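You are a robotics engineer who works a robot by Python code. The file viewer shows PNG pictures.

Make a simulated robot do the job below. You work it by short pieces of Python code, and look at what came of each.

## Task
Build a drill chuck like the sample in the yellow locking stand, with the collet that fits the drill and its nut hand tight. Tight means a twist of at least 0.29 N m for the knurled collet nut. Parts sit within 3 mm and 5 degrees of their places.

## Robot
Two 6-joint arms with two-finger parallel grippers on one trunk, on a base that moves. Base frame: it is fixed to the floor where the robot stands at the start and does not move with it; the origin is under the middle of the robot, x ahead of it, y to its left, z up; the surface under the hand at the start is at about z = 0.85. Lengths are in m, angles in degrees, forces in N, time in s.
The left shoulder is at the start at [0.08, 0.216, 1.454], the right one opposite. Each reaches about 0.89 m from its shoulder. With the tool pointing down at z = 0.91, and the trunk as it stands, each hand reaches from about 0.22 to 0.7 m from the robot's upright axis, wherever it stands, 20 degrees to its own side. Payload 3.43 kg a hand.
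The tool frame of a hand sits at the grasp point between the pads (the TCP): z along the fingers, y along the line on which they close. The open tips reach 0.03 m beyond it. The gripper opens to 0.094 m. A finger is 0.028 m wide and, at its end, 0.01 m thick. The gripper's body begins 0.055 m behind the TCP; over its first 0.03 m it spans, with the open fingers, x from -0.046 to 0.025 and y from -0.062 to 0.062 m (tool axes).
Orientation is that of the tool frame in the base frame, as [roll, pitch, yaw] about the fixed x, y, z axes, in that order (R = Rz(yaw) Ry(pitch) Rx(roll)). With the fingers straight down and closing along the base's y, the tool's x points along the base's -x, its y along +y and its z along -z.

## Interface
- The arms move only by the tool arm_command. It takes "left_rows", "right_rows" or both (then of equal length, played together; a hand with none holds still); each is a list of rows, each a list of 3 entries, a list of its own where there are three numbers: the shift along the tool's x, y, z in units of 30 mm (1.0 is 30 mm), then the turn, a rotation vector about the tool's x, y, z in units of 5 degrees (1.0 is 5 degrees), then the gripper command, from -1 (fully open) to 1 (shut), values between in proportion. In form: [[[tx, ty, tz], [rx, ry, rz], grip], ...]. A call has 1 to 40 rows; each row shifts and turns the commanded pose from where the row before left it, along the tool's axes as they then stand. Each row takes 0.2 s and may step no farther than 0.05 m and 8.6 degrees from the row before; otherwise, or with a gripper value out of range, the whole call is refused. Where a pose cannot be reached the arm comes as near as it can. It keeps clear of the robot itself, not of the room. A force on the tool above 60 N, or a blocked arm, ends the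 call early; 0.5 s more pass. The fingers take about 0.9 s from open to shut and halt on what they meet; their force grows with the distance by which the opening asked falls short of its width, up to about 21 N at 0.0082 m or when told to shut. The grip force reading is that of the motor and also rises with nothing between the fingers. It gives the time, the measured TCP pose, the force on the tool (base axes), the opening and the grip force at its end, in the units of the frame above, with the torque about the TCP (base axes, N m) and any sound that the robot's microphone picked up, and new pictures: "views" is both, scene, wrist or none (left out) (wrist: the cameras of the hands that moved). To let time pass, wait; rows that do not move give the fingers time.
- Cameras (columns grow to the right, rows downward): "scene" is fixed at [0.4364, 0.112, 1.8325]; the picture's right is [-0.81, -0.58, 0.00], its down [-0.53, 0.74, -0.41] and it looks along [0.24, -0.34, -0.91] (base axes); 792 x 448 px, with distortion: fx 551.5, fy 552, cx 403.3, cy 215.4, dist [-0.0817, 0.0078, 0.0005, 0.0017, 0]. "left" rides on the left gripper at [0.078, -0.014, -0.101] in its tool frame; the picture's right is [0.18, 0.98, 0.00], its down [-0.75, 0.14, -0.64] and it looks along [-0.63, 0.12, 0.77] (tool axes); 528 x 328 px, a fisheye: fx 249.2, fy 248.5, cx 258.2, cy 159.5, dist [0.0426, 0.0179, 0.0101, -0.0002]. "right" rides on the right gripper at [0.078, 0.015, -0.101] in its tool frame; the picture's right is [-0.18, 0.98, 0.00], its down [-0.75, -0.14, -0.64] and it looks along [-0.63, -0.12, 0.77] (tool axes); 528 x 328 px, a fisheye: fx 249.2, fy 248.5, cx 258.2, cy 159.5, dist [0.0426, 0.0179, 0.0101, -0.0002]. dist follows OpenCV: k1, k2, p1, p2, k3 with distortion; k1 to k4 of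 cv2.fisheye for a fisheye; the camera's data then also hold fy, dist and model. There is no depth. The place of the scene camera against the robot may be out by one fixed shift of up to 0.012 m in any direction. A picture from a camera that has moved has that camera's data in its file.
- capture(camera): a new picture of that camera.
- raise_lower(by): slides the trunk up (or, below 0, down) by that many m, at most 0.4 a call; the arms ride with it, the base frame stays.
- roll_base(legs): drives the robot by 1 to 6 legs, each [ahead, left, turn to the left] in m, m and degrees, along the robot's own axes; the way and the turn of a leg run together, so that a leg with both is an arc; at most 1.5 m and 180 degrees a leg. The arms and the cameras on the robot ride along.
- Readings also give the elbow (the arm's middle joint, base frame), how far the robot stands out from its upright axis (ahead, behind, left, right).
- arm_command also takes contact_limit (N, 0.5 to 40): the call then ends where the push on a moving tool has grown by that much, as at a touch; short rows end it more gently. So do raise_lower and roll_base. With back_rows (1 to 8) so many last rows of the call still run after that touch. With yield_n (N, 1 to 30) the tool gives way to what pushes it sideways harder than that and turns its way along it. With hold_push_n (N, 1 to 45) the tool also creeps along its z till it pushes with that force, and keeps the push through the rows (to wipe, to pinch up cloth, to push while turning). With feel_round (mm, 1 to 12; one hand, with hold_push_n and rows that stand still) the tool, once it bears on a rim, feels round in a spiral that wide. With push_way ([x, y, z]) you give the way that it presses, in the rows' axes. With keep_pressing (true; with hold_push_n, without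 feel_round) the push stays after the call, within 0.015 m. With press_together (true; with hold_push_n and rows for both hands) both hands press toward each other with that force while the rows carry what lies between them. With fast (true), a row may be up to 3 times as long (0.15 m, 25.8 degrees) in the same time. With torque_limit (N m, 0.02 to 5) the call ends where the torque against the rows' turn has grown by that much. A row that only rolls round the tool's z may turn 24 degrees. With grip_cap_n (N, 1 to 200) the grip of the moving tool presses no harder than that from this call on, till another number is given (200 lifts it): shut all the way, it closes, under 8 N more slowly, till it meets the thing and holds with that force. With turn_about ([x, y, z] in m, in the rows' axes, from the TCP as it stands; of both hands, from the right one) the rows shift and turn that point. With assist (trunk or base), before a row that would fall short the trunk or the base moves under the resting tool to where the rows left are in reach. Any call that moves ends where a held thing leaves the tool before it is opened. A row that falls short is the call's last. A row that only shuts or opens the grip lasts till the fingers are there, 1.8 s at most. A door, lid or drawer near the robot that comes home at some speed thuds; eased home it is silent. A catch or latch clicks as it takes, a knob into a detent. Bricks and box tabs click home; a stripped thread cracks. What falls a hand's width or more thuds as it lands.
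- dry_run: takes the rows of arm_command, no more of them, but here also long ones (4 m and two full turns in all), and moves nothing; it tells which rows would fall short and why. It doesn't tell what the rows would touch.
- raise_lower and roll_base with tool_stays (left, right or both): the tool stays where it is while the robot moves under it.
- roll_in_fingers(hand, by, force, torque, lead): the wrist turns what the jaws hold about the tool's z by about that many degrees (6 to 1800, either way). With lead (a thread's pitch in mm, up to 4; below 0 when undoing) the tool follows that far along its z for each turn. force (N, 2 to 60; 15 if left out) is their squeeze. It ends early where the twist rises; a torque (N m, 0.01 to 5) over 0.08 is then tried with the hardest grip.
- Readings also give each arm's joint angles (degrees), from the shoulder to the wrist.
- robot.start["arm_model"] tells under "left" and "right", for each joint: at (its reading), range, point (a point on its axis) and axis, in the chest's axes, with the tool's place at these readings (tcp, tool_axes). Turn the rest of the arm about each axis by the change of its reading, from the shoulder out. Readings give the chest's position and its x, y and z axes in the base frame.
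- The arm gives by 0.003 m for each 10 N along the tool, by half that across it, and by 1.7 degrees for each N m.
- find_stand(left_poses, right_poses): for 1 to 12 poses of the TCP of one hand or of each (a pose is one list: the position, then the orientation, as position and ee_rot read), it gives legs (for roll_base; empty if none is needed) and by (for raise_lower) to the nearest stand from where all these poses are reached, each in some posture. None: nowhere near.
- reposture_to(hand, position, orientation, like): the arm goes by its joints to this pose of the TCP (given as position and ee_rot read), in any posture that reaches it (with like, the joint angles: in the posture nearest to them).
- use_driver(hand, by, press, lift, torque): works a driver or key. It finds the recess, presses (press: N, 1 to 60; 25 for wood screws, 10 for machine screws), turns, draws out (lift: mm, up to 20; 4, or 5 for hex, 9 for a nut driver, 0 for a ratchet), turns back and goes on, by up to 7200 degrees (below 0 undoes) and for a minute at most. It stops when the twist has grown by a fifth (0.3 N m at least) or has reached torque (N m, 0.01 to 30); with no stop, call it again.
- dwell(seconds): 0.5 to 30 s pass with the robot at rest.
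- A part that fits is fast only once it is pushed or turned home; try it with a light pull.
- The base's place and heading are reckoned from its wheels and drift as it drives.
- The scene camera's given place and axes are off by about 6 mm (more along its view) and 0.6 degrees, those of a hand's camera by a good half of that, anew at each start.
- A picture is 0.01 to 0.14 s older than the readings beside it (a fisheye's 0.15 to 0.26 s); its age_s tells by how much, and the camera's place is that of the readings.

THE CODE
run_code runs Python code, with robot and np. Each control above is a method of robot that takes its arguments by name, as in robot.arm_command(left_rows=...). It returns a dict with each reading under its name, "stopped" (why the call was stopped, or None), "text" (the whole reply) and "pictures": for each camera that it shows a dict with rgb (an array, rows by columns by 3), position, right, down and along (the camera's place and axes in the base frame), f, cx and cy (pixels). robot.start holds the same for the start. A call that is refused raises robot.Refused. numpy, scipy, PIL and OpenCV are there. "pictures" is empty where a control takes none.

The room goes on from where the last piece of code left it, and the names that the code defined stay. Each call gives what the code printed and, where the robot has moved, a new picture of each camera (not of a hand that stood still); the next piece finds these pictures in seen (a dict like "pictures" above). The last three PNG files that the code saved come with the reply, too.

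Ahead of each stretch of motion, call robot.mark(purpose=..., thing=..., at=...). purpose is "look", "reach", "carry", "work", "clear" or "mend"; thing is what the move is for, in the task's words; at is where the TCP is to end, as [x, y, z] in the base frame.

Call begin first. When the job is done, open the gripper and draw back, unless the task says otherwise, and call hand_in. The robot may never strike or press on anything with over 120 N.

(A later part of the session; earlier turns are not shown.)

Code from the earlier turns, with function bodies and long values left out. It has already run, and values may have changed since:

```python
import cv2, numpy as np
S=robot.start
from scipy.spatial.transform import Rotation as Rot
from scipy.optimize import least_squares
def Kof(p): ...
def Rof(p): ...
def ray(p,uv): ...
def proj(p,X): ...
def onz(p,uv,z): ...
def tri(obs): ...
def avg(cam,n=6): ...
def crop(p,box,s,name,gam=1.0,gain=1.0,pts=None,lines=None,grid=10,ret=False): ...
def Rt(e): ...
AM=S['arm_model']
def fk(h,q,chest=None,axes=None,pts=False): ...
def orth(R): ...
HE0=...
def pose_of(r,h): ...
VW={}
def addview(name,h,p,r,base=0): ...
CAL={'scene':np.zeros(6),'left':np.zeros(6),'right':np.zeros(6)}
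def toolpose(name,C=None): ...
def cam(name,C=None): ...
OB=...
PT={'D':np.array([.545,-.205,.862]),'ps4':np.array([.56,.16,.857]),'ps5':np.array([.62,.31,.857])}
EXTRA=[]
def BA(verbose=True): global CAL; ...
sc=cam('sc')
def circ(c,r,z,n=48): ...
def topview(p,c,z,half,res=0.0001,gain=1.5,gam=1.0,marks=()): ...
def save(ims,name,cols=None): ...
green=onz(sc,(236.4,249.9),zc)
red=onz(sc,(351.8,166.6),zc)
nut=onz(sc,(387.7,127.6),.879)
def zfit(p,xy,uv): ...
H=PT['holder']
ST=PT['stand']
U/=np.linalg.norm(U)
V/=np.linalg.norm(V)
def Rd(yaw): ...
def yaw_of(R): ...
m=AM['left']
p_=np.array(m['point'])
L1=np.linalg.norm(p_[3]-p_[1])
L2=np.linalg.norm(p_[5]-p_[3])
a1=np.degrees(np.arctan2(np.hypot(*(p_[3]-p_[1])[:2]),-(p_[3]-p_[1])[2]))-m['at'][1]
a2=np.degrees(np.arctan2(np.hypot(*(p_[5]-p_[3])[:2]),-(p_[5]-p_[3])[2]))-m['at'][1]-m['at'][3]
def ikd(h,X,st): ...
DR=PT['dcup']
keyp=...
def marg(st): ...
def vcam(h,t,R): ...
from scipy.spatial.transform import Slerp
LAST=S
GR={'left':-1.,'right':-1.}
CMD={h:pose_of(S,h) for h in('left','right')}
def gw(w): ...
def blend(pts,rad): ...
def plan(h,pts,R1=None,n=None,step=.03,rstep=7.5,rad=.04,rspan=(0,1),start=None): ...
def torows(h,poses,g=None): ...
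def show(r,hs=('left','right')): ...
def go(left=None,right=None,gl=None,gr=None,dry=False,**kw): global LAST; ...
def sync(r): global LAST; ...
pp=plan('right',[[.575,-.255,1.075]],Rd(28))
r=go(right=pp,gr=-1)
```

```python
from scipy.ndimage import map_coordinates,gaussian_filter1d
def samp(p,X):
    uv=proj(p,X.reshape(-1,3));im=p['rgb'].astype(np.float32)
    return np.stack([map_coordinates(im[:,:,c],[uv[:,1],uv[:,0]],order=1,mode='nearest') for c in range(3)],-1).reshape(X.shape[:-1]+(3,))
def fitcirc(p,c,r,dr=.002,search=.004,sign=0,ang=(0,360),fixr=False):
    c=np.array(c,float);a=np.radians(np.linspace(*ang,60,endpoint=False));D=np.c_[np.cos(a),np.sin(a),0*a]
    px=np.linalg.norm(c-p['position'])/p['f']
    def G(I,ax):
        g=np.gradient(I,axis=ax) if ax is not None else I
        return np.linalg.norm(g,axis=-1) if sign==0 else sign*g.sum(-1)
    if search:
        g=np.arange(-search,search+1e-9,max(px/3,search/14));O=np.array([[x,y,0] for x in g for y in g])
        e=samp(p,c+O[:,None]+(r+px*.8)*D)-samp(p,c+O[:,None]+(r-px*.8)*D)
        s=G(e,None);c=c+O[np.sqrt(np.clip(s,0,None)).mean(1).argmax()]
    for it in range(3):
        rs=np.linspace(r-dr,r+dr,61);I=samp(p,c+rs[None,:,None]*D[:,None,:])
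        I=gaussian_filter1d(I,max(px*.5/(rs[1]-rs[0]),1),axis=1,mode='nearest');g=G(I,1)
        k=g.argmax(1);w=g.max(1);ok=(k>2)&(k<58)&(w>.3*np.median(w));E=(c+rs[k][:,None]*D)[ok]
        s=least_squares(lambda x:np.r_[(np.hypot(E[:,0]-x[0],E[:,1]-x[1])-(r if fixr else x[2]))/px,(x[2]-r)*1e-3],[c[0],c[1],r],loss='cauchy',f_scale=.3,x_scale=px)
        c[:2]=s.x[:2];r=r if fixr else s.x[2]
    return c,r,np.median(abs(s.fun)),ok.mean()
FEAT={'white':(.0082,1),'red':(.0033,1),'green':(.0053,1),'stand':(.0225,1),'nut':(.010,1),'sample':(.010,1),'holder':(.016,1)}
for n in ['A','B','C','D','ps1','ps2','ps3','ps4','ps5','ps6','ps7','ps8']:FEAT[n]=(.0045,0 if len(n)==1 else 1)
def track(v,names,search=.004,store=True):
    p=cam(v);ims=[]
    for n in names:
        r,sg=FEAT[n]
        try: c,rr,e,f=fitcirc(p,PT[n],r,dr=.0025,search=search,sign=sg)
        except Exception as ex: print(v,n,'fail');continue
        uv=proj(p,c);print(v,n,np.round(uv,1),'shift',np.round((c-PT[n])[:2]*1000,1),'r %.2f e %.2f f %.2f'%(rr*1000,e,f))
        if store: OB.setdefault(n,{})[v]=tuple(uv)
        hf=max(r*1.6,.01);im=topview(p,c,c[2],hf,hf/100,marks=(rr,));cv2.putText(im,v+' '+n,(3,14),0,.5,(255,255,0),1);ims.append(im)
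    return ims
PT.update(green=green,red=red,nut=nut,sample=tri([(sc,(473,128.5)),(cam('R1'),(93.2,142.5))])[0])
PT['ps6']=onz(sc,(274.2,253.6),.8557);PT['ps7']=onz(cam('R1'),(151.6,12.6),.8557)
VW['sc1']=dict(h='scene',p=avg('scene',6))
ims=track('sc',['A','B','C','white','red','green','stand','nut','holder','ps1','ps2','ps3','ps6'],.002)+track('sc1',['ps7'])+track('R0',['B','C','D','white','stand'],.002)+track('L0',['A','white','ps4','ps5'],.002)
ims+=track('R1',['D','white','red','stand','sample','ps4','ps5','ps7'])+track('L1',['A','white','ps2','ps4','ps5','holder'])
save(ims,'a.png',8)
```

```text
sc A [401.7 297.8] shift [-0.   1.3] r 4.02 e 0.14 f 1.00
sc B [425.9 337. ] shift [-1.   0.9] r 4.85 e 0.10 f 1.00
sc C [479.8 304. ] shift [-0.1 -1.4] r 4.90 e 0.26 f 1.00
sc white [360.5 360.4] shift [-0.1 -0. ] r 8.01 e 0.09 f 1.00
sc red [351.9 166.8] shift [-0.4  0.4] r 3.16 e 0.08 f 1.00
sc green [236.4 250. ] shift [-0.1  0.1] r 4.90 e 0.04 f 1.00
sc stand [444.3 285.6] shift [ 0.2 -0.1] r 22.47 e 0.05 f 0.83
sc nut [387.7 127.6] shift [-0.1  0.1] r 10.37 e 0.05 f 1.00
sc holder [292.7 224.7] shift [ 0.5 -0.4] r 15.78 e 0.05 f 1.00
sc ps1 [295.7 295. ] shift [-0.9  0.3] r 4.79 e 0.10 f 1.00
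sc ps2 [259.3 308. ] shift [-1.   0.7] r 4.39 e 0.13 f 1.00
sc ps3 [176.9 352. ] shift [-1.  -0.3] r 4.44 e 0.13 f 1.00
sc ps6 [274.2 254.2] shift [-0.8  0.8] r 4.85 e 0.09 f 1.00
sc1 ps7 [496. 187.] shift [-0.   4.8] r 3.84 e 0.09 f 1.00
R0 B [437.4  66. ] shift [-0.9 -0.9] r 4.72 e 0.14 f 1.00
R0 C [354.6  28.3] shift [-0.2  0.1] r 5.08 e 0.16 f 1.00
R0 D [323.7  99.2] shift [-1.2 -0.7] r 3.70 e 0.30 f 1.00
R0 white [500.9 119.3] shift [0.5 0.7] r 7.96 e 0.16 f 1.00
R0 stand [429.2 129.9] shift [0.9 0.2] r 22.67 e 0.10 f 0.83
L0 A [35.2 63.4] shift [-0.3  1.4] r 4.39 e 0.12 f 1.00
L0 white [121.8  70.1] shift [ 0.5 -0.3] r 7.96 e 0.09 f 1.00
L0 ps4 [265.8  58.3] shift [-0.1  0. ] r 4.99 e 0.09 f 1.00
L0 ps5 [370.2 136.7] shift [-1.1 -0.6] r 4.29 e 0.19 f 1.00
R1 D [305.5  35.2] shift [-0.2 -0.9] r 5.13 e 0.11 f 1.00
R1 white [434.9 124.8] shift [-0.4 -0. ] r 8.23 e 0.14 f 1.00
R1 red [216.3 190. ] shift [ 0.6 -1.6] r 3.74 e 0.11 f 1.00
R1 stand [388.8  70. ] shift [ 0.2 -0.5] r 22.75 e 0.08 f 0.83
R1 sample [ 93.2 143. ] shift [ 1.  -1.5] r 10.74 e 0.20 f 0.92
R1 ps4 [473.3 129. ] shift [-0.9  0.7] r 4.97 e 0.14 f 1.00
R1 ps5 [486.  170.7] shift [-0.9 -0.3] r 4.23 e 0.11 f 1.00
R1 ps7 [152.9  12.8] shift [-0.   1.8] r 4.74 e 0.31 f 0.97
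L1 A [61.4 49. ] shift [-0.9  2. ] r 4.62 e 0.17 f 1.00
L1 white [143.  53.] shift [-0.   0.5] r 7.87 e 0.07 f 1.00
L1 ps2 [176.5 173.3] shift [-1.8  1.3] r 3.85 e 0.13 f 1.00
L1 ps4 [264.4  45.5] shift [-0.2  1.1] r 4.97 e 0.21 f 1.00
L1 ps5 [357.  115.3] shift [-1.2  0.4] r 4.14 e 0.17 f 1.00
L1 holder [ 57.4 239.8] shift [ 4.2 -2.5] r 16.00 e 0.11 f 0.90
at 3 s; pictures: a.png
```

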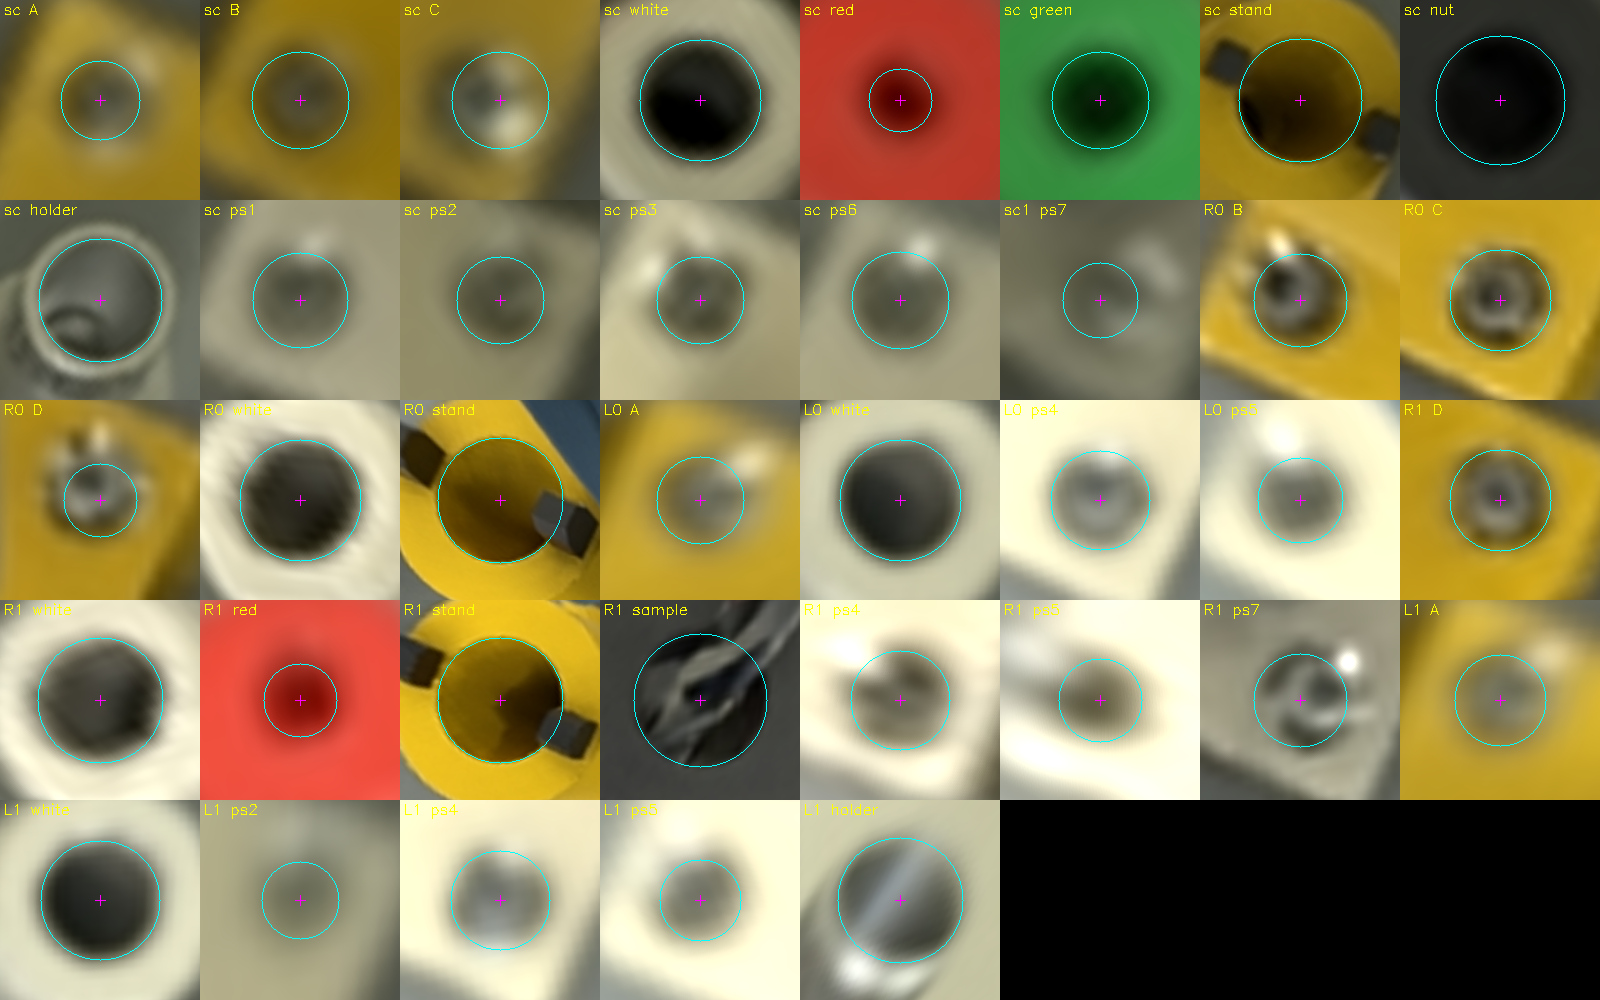

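```python
for n in ['A','B','C','D','ps1','ps2','ps3','ps4','ps5','ps6','ps7','ps8']:FEAT[n]=(.005,0 if len(n)==1 else 1)
OB['A'].update(sc=(402.2,297.3),L0=(34.5,63.6),L1=(60.8,49.3));OB['B'].update(sc=(425.8,336.6),R0=(437.6,66.5));OB['C'].update(sc=(479.3,304.6));OB['D'].update(R0=(324.1,100.1))
OB['ps1']['sc']=(295.4,294.6);OB['ps2'].update(sc=(259.1,307.6),L1=(176.4,173.8));OB['ps3']['sc']=(176.4,351.8);OB['ps6']['sc']=(274.1,253.8)
OB['ps5'].update(L0=(370.1,137.6),L1=(356.9,115.9));OB['ps7']={'R1':(151.8,12.8)};del VW['sc1']
OB['holder']['L1']=(58.2,238.6);OB['sample']['sc']=(473,128.5)
OB['dcup'].update(R1=(292.9,169.2),L1=(50.4,142.3));OB['sign']['R1']=(202.5,69.5)
EXTRA.append(lambda C,X,cs:[(X[n][2]-X['ps1'][2])/.0003 for n in('ps6','ps7')]+[(X[n][2]-X['white'][2])/.0002 for n in('red','green')]+[(X['nut'][2]-X['white'][2]+.012)/.004])
BA()
sc=cam('sc');R1=cam('R1');SA=PT['sample']
print('tip',zfit(R1,SA,(38.7,219.8)),'flange',zfit(R1,SA,(131,100)))
print('drill',tri([(sc,(349.0,208.3)),(cam('L1'),(13.5,184.5))]))
prof=[(.0105,SA[2]),(.023,SA[2]),(.025,SA[2]-.003),(.025,SA[2]-.027),(.0315,.972),(.005,SA[2]+.068)]
crop(R1,(20,50,190,240),6,'a.png',gain=1.7,lines=[proj(R1,circ(SA,r,z)) for r,z in prof])
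DR=PT['dcup']
save([crop(R1,(275,140,315,205),14,'',gain=1.4,lines=[proj(R1,circ(DR,.005,z)) for z in(.89,.92,.945)],ret=True),crop(R1,(275,140,315,205),14,'',gain=1.4,ret=True),crop(cam('L1'),(0,115,75,195),11,'',gain=1.4,ret=True)],'b.png')
for n,X in[('wall',onz(sc,(680,90),0.0)),('wall',onz(sc,(780,34),0.0)),('back',onz(sc,(300,141),.85)),('farcorner',onz(cam('L1'),(517,259),.85)),('front',onz(sc,(450,398),.85))]:print(n,X[:2]@U,X[:2]@V)
```

```text
L0 {'A': (-0.1, 0.0), 'white': (0.0, -0.1), 'holder': (0.0, -0.0), 'dcup': (-0.0, -0.1), 'ps2': (0.1, -0.1), 'ps4': (0.2, 0.2), 'ps5': (0.1, -0.1)}
R0 {'B': (0.2, -0.2), 'C': (-0.3, 0.0), 'D': (0.1, -0.0), 'white': (0.1, -0.1), 'stand': (-0.1, 0.0), 'ps1': (-0.2, 0.3), 'ps2': (-0.1, -0.1), 'ps3': (0.2, 0.0), 'sign': (0.0, 0.1)}
sc {'A': (-0.0, 0.1), 'B': (-0.0, -0.2), 'C': (-0.1, 0.2), 'white': (0.0, 0.0), 'stand': (-0.0, 0.0), 'holder': (-0.0, 0.0), 'dcup': (-0.1, -0.1), 'ps1': (0.0, 0.2), 'ps2': (0.0, -0.1), 'ps3': (0.1, 0.1), 'sign': (-0.0, 0.2), 'red': (-0.0, -0.1), 'green': (0.0, 0.0), 'nut': (0.0, 0.0), 'ps6': (0.0, 0.0), 'sample': (0.1, -0.2)}
R1 {'D': (-0.1, 0.0), 'white': (-0.1, 0.1), 'stand': (0.1, -0.0), 'dcup': (0.1, -0.0), 'ps4': (-0.2, 0.0), 'ps5': (0.1, 0.1), 'sign': (-0.3, -0.0), 'red': (0.2, -0.2), 'ps7': (-0.0, -0.0), 'sample': (0.2, -0.0)}
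L1 {'A': (-0.0, 0.1), 'white': (-0.0, 0.1), 'holder': (-0.1, -0.0), 'dcup': (-0.1, -0.1), 'ps2': (-0.1, 0.1), 'ps4': (-0.1, -0.1), 'ps5': (0.0, -0.0)}
tips R0 [-0.7  0.3  0.3  0.1  0.4  0.1  0.1 -0.8]
tips L0 [ 0.2  0.   0.4 -0.3  0.  -0.4 -0.7  0.8]
cost 13.355369067183947
scene [-0.0052  0.0099 -0.0063 -0.0028  0.0037  0.0094]
left [ 0.0004  0.0011  0.0023  0.0016 -0.0042  0.0043]
right [ 0.      0.0001  0.0004 -0.0037  0.0035 -0.0006]
fing [-0.0003  0.0008 -0.0005]
A [ 0.5899 -0.1013  0.8614] [1.  0.6 1.7]
B [ 0.5156 -0.0671  0.8613] [1.  0.6 1.7]
C [ 0.4686 -0.1689  0.8614] [0.9 0.5 1.7]
D [ 0.5429 -0.2032  0.8614] [1.  0.5 1.7]
white [0.5803 0.0346 0.889 ] [1.  0.5 1.6]
stand [ 0.5292 -0.1353  0.9555] [0.9 0.5 1.5]
holder [ 0.7746 -0.0616  1.0224] [1.3 0.8 1.7]
dcup [ 0.7336 -0.147   0.8872] [1.2 0.7 1.8]
ps1 [0.7533 0.005  0.8547] [1.4 0.8 2.1]
ps2 [0.7926 0.0617 0.8543] [1.5 0.7 2. ]
ps3 [0.8612 0.2095 0.8543] [1.7 1.2 2. ]
ps4 [0.5634 0.1678 0.8543] [1.  0.7 2. ]
ps5 [0.632  0.3155 0.8543] [1.2 1.2 2. ]
sign [ 0.6142 -0.3121  0.8897] [1.2 0.7 1.9]
red [ 0.8152 -0.253   0.889 ] [1.5 0.9 1.6]
green [0.8847 0.0064 0.889 ] [1.6 0.9 1.6]
nut [ 0.8151 -0.3723  0.877 ] [2.3 2.4 4.3]
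ps6 [ 0.837  -0.0334  0.8547] [1.6 0.9 2.1]
ps7 [ 0.5675 -0.3961  0.8547] [1.2 1.2 2.1]
sample [ 0.6301 -0.3687  1.0403] [1.4 1.  1.9]
tip (np.float64(1.1141999999999654), np.float64(0.30331729868844565)) flange (np.float64(0.9675999999999816), np.float64(1.2657971461137232))
drill (array([ 0.7336, -0.148 ,  0.9823]), [array([-0.9, -0. ]), array([-0.8, -0.8])])
wall 0.9623492014984059 -1.407151248765961
wall 0.9655698729503829 -2.044127378667551
back 0.9766080539664648 0.16661026581408778
farcorner 0.39351782608793345 1.8517747374342752
front 0.38730465845007295 0.171886235989325
at 3 s; pictures: a.png
```

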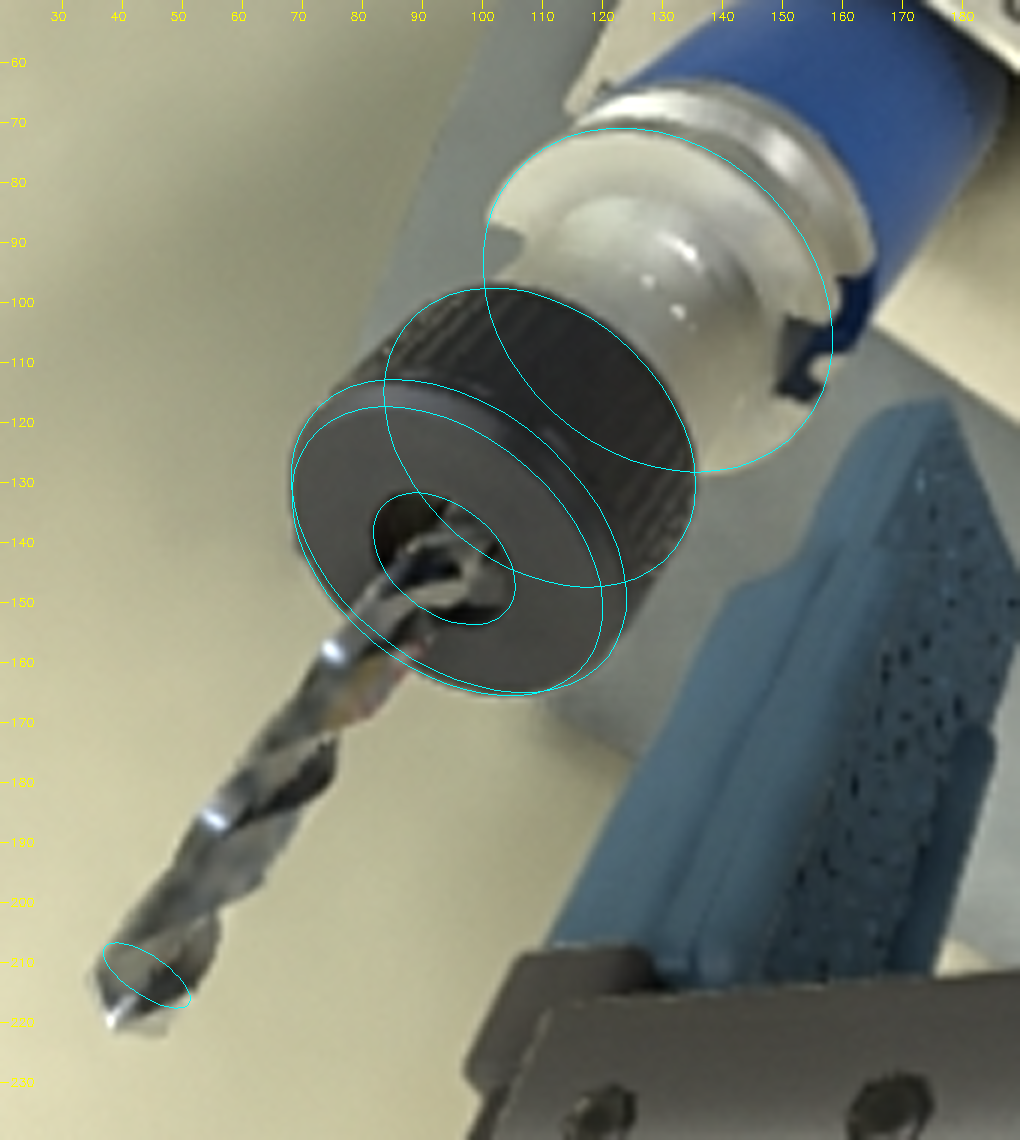

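```python
robot.mark(purpose='reach',thing='knurled collet nut',at=[0.815,-0.372,0.892])
r=robot.roll_base(legs=[[0.295,0.12,0]]);sync(r)
addview('R2','right',avg('right',4),r,1);addview('L2','left',avg('left',4),r,1)
print(r['pictures']['scene']['position'])
crop(VW['R2']['p'],(0,0,528,328),3,'a.png',gain=1.3,grid=20)
crop(VW['L2']['p'],(0,0,528,328),3,'c.png',gain=1.2,grid=20)
```

```text
t 6.5 stopped: None chest [0.2897, 0.1233, 1.5064] base [0.2913, 0.1244, 0.0]
left pos [0.8602 0.2846 1.0535] cmd [0.8602 0.2846 1.0535] yaw 0.02 z [ 0.0005  0.0002 -1.    ] F [-0.5, 0.2, -0.4] T [0.02, -0.03, 0.0] w 0.094 gf 0.1 [-6.4, 24.0, 0.0, 84.8, 0.0, -108.8, 6.4]
right pos [ 0.8648 -0.1311  1.0754] cmd [ 0.8648 -0.1311  1.0754] yaw 27.76 z [ 0.0024 -0.0047 -1.    ] F [-0.9, 0.8, -0.6] T [-0.01, 0.0, 0.0] w 0.0939 gf 0.1 [4.4, 25.2, 0.0, 86.9, -0.3, -112.0, -32.3]
[0.4364 0.112  1.8325]
at 6 s; pictures: scene, right, left, a.png, c.png
```

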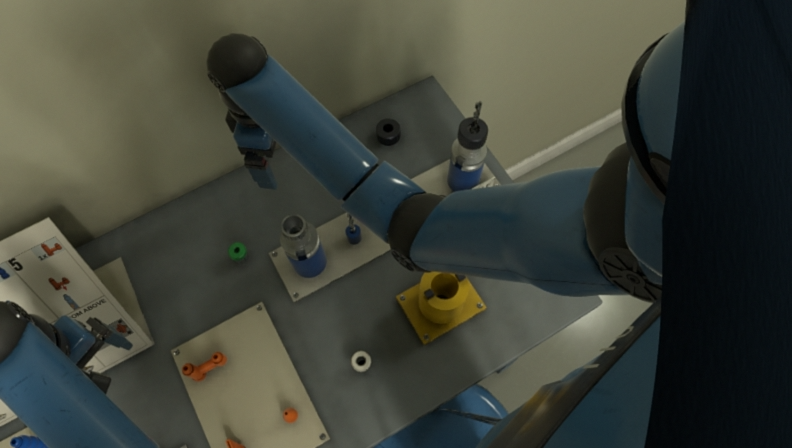

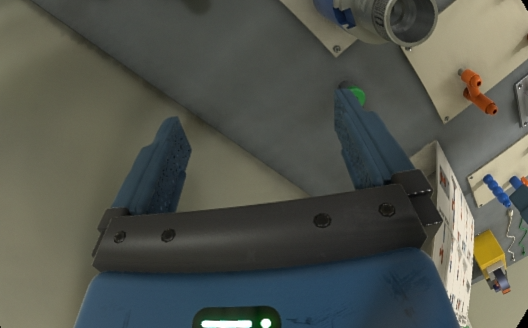

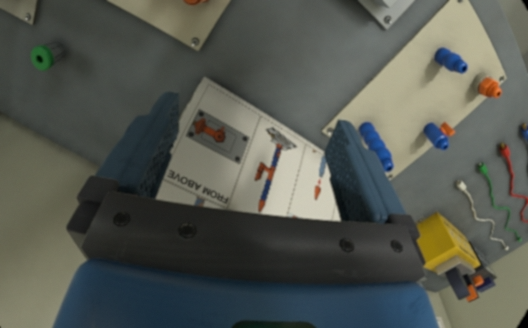

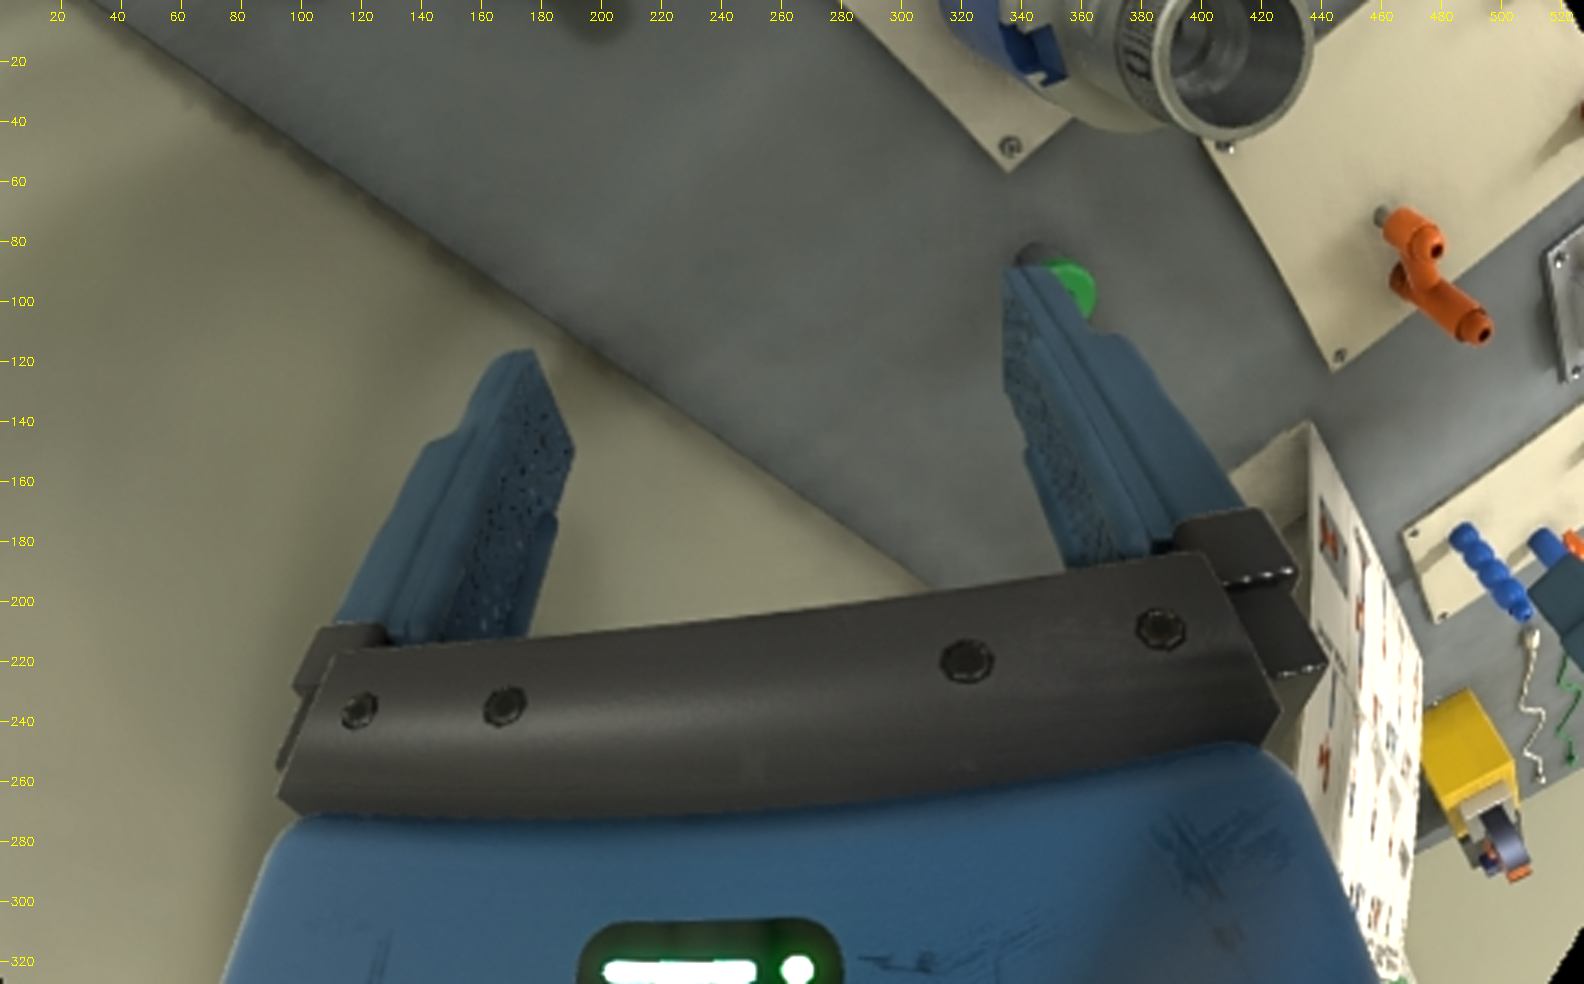

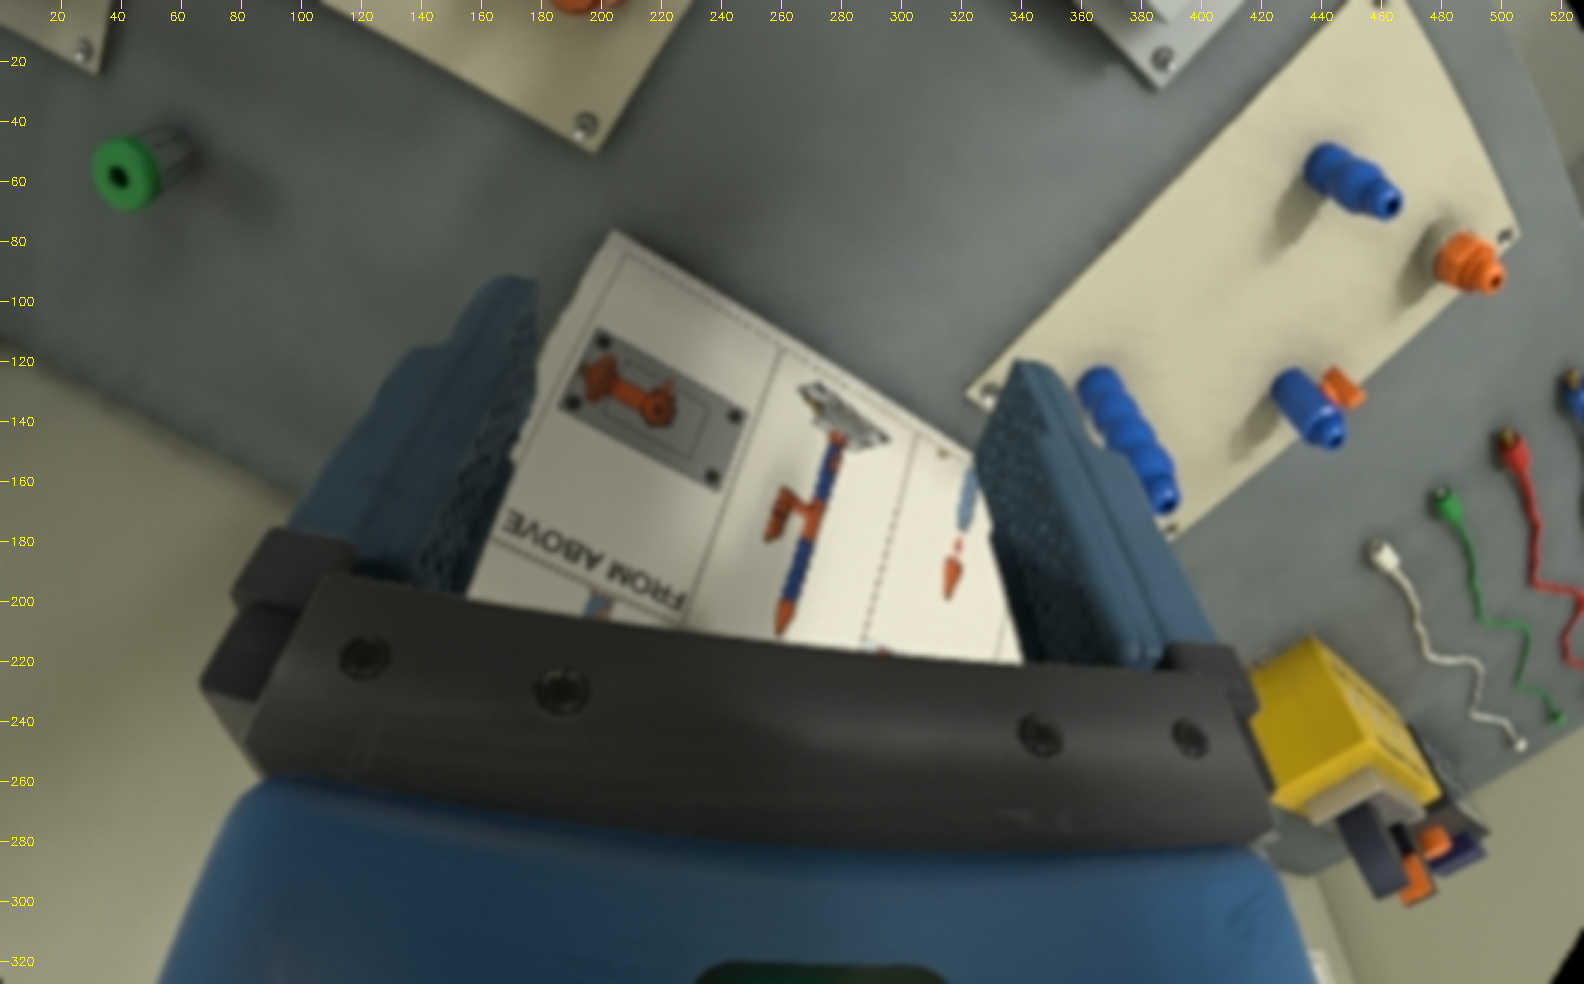

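View /workdir/runs/start0/b.png

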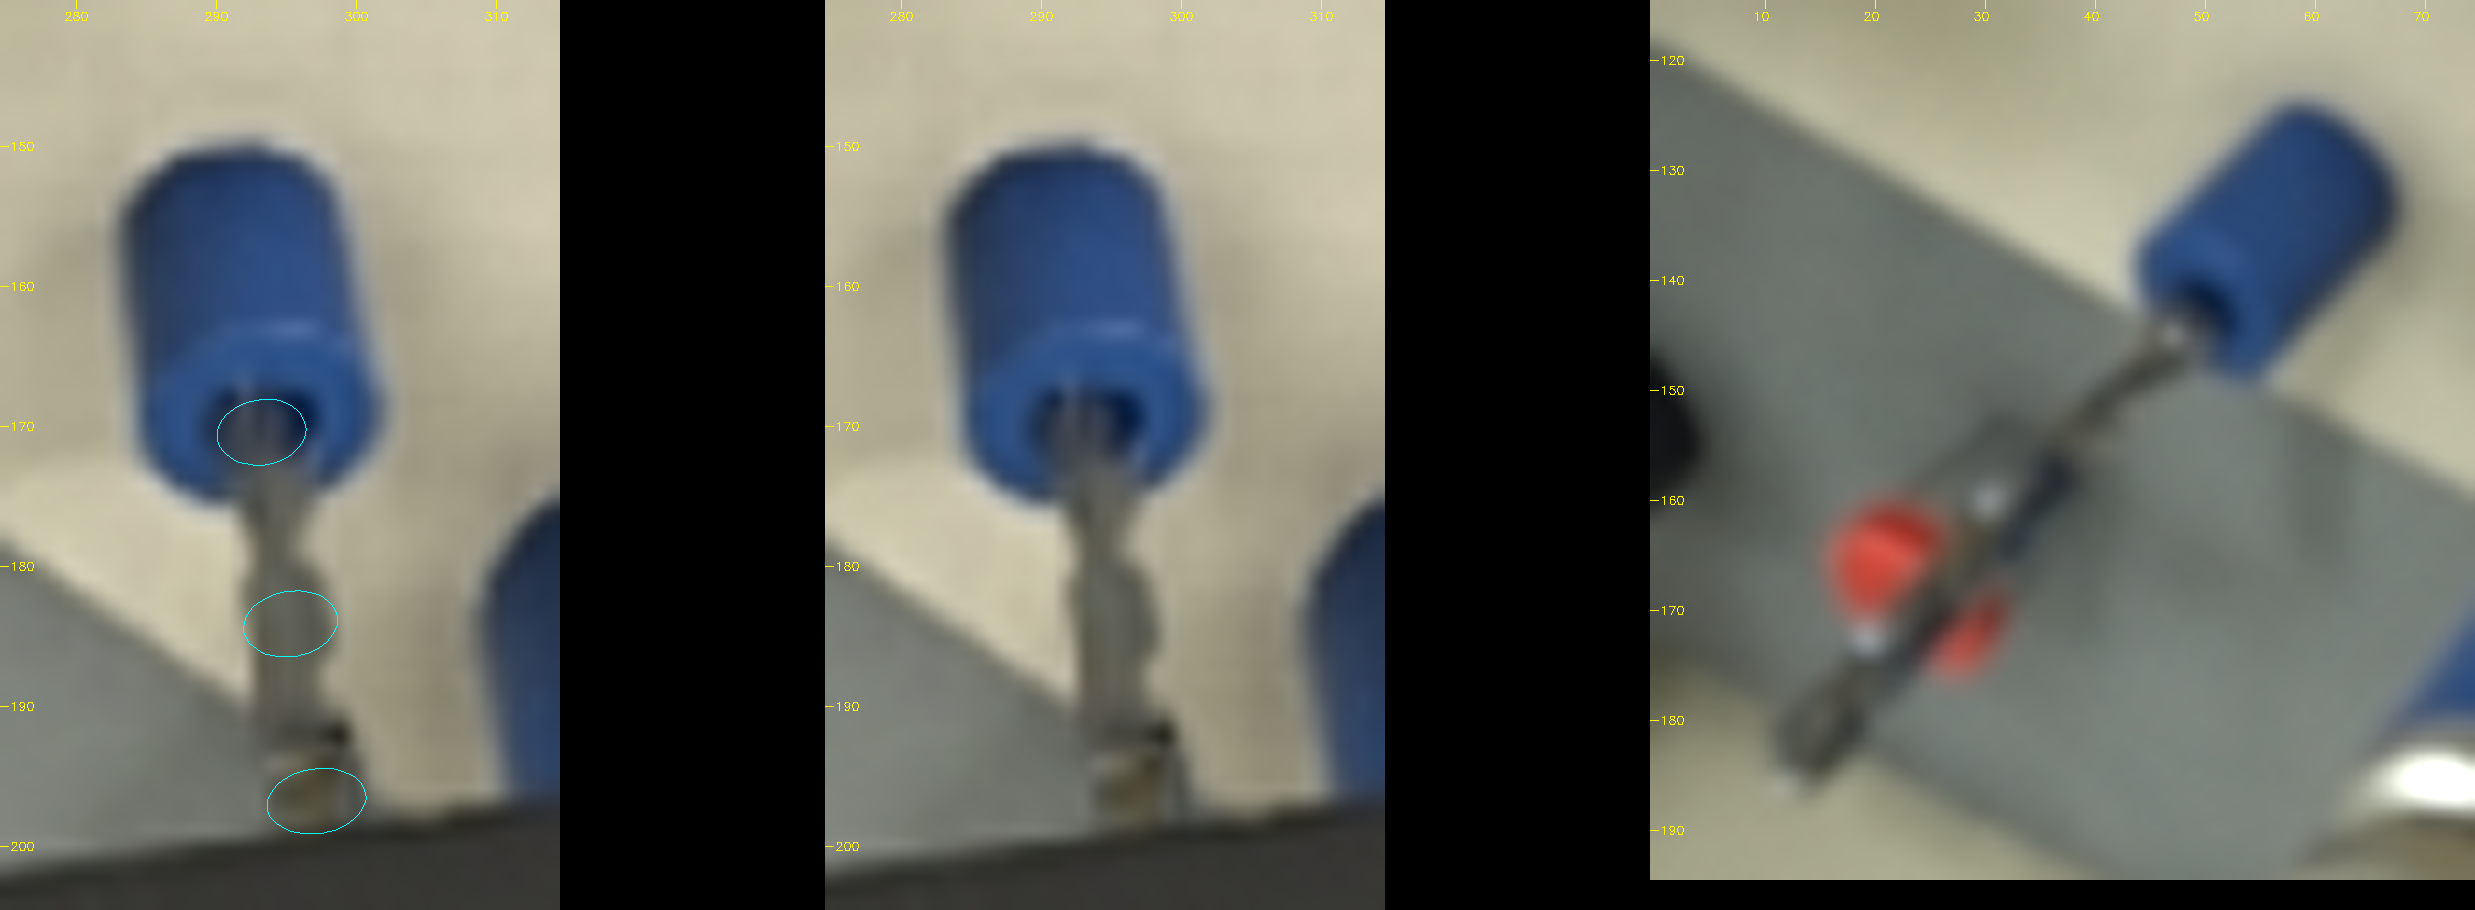

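```python
ims=track('R2',['holder','ps6','ps3'],.008)+track('L2',['green','ps6','ps3'],.008)
save(ims,'a.png',6)
OB['ps6']['L2']=(27.3,16.9);OB['ps3']['L2']=(194.7,41.6)
OB['y1']={'sc':(214.8,356.4),'R2':(478.5,82.8),'R0':(511.0,203.3)};OB['y2']={'sc':(185.2,368.1),'R2':(494.0,111.2)}
OB['board']={'sc':(48.8,217.3),'R2':(473.5,219.5)}
BA()
def W2O(X,b):
    c=CAL.get('b%d'%b,np.zeros(3));B=Rot.from_rotvec([0,0,c[2]]).as_matrix();return B.T@(np.array(X,float)-[c[0],c[1],0])
print(W2O(PT['nut'],1),PT['board'][:2]@U,PT['board'][:2]@V)
crop(VW['R2']['p'],(305,0,450,65),10,'b.png',gain=1.5)
```

```text
R2 holder [412.5  17.6] shift [-2.5  3.7] r 16.47 e 0.12 f 0.80
R2 ps6 [336.3  48.5] shift [-1.   0.3] r 5.19 e 0.12 f 1.00
R2 ps3 [446.3 118. ] shift [-0.4 -0.3] r 4.64 e 0.12 f 1.00
L2 green [39.1 58.6] shift [-1.5 -0.5] r 4.78 e 0.11 f 1.00
L2 ps6 [28.1 15.6] shift [-3.   0.9] r 4.51 e 0.14 f 1.00
L2 ps3 [195.1  40.5] shift [-1.9 -0.2] r 4.70 e 0.19 f 1.00
L0 {'A': (-0.1, -0.0), 'white': (-0.0, -0.2), 'holder': (0.2, 0.1), 'dcup': (-0.0, -0.1), 'ps2': (-0.3, -0.0), 'ps4': (0.2, 0.2), 'ps5': (0.1, -0.1)}
R0 {'B': (0.0, -0.1), 'C': (-0.2, 0.2), 'D': (0.1, 0.0), 'white': (0.1, -0.2), 'stand': (0.1, -0.4), 'ps1': (-0.3, 0.2), 'ps2': (0.1, -0.2), 'ps3': (0.1, -0.2), 'sign': (-0.0, 0.3), 'y1': (-0.2, 0.5)}
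sc {'A': (-0.0, 0.1), 'B': (-0.0, -0.1), 'C': (0.1, 0.3), 'white': (-0.1, -0.1), 'stand': (-0.2, -0.4), 'holder': (0.2, -0.1), 'dcup': (-0.1, -0.1), 'ps1': (0.0, 0.2), 'ps2': (-0.1, 0.0), 'ps3': (-0.2, -0.1), 'sign': (-0.0, 0.5), 'red': (0.1, 0.0), 'green': (0.1, -0.0), 'nut': (-0.0, -0.0), 'ps6': (0.2, -0.2), 'sample': (0.2, -0.6), 'y1': (0.0, 0.2), 'y2': (-0.2, -0.1), 'board': (0.2, 0.7)}
R1 {'D': (-0.1, -0.0), 'white': (0.0, 0.1), 'stand': (0.1, 0.0), 'dcup': (0.1, -0.0), 'ps4': (-0.2, -0.0), 'ps5': (-0.1, -0.1), 'sign': (-0.4, -0.0), 'red': (0.0, 0.3), 'ps7': (0.0, 0.0), 'sample': (0.7, -0.1)}
L1 {'A': (-0.1, 0.1), 'white': (-0.1, 0.0), 'holder': (0.1, -0.1), 'dcup': (-0.1, -0.1), 'ps2': (-0.4, 0.2), 'ps4': (-0.1, -0.1), 'ps5': (-0.1, -0.0)}
R2 {'holder': (0.0, 0.0), 'ps3': (0.2, -0.3), 'ps6': (0.3, 0.1), 'y1': (-0.1, -0.1), 'y2': (0.1, -0.8), 'board': (-0.8, 127.2)}
L2 {'ps3': (0.0, -0.3), 'green': (0.2, 0.1), 'ps6': (0.2, 0.1)}
tips R0 [-0.5  0.3  0.4  0.1  0.3  0.   0.  -1. ]
tips L0 [ 0.1  0.   0.4 -0.3  0.1 -0.3 -0.6  0.9]
cost 670.176739057177
scene [-0.0107  0.0225 -0.0139  0.0121  0.0068  0.0082]
left [ 0.0004  0.0012  0.0022  0.0028 -0.0047  0.0042]
right [ 0.0002 -0.0004 -0.0003 -0.0021  0.0059  0.0013]
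fing [-0.0003  0.0009 -0.0004]
b1 [-0.0001 -0.0049  0.004 ]
A [ 0.5893 -0.1011  0.8622] [1.  0.5 1.6]
B [ 0.5152 -0.0668  0.8622] [1.  0.5 1.6]
C [ 0.4682 -0.1685  0.8623] [0.9 0.5 1.6]
D [ 0.5423 -0.2028  0.8622] [1.  0.5 1.6]
white [0.5795 0.0348 0.8903] [0.9 0.5 1.5]
stand [ 0.5289 -0.1344  0.9553] [0.9 0.5 1.6]
holder [ 0.7719 -0.0596  1.0234] [1.1 0.7 1.5]
dcup [ 0.7327 -0.1467  0.8878] [1.1 0.6 1.7]
ps1 [0.7517 0.0047 0.8562] [1.2 0.7 1.7]
ps2 [0.7904 0.0615 0.8562] [1.3 0.7 1.7]
ps3 [0.8585 0.2079 0.8562] [1.4 0.9 1.7]
ps4 [0.5626 0.1674 0.8563] [1.  0.6 1.7]
ps5 [0.6308 0.3139 0.8563] [1.1 0.9 1.7]
sign [ 0.6137 -0.3118  0.89  ] [1.2 0.7 1.8]
red [ 0.8142 -0.2528  0.8903] [1.4 0.9 1.5]
green [0.8823 0.0064 0.8904] [1.4 0.9 1.5]
nut [ 0.8153 -0.3732  0.8783] [2.3 2.5 4.3]
ps6 [ 0.8353 -0.0341  0.8562] [1.3 0.8 1.7]
ps7 [ 0.5666 -0.3951  0.8562] [1.2 1.  1.7]
sample [ 0.6293 -0.3679  1.0408] [1.5 1.1 1.9]
y1 [0.7797 0.1719 0.8996] [1.3 0.8 1.8]
y2 [0.799  0.2137 0.921 ] [1.4 0.9 1.9]
board [0.9833 0.1595 1.1743] [1.6 1.5 2.1]
[ 0.8138 -0.3715  0.8783] 0.8272346784841302 0.5550186370408366
at 6 s; pictures: a.png, b.png
```

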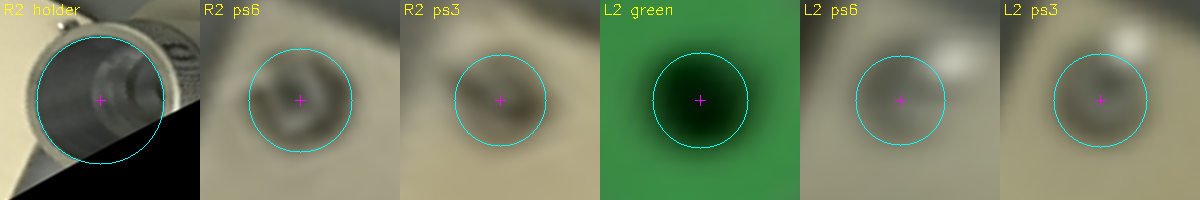

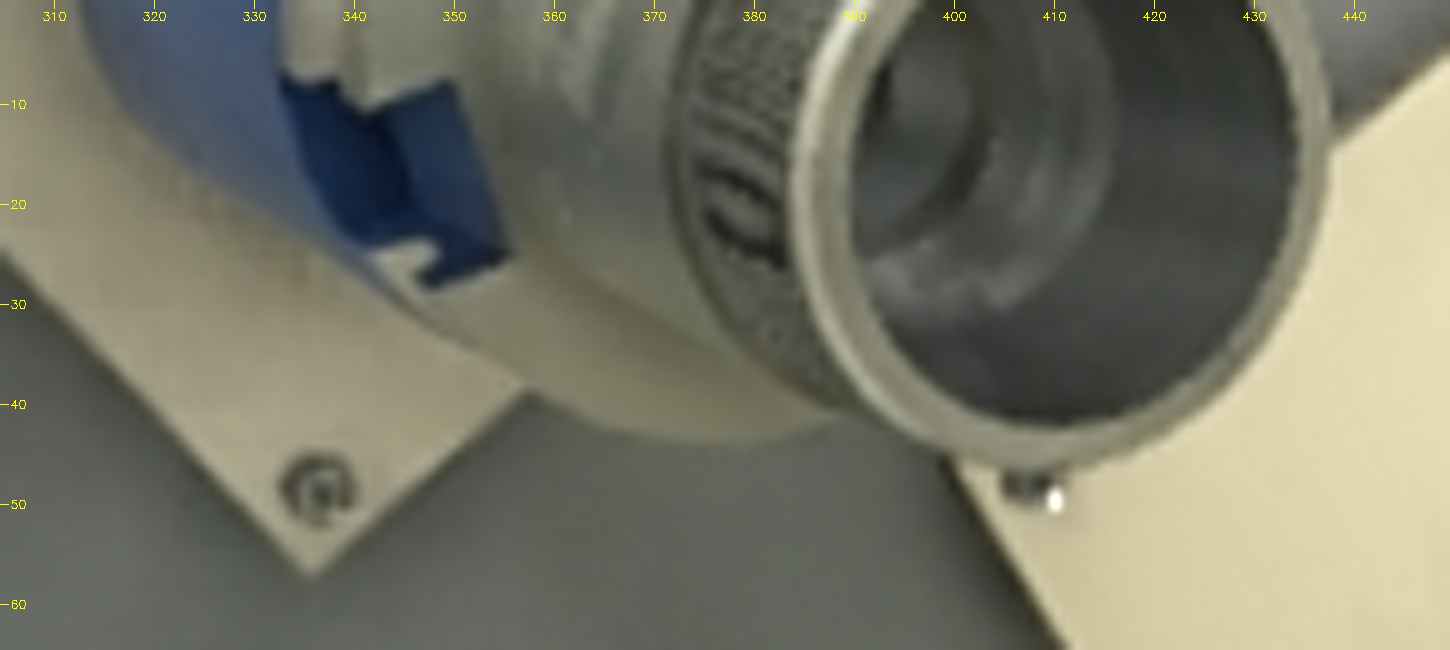

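```python
del OB['board'];OB['holder']['R2']=(411.8,16.6)
BA(False);print(CAL['b1'],PT['holder'],PT['nut'])
N1=W2O(PT['nut'],1)
robot.mark(purpose='reach',thing='knurled collet nut',at=[N1[0],N1[1],0.892])
pp=plan('right',[[N1[0],N1[1],1.02],[N1[0],N1[1],.935]],Rd(-25),rad=.06,rspan=(0,.7))
go(right=pp,dry=True)
r=go(right=pp,gr=gw(.072))
addview('R3','right',avg('right',4),r,1)
crop(VW['R3']['p'],(0,0,528,328),3,'a.png',gain=1.3,grid=20)
save(track('R3',['nut','red'],.008),'b.png')
```

```text
[ 0.0008 -0.0047  0.0053] [ 0.773  -0.0605  1.0241] [ 0.8155 -0.3724  0.8779]
every row is in reach
t 9.6 stopped: None chest [0.2909, 0.1248, 1.5075] base [0.2914, 0.1244, 0.0]
right pos [ 0.814  -0.3704  0.9341] cmd [ 0.8127 -0.372   0.935 ] yaw -24.96 z [-0.0017 -0.005  -1.    ] F [0.4, 0.6, -0.2] T [0.01, 0.02, 0.0] w 0.072 gf 0.1 [32.2, 29.8, 0.0, 53.8, -0.3, -83.6, -7.2]
  > right joints allow a turn about the tool's z of: [180.0, -160.0]
R3 nut [257.3 102.3] shift [1.7 1.3] r 10.70 e 0.13 f 1.00
R3 red [418.6  17. ] shift [0.5 0.1] r 3.21 e 0.12 f 1.00
at 10 s; pictures: scene, right, a.png, b.png
```

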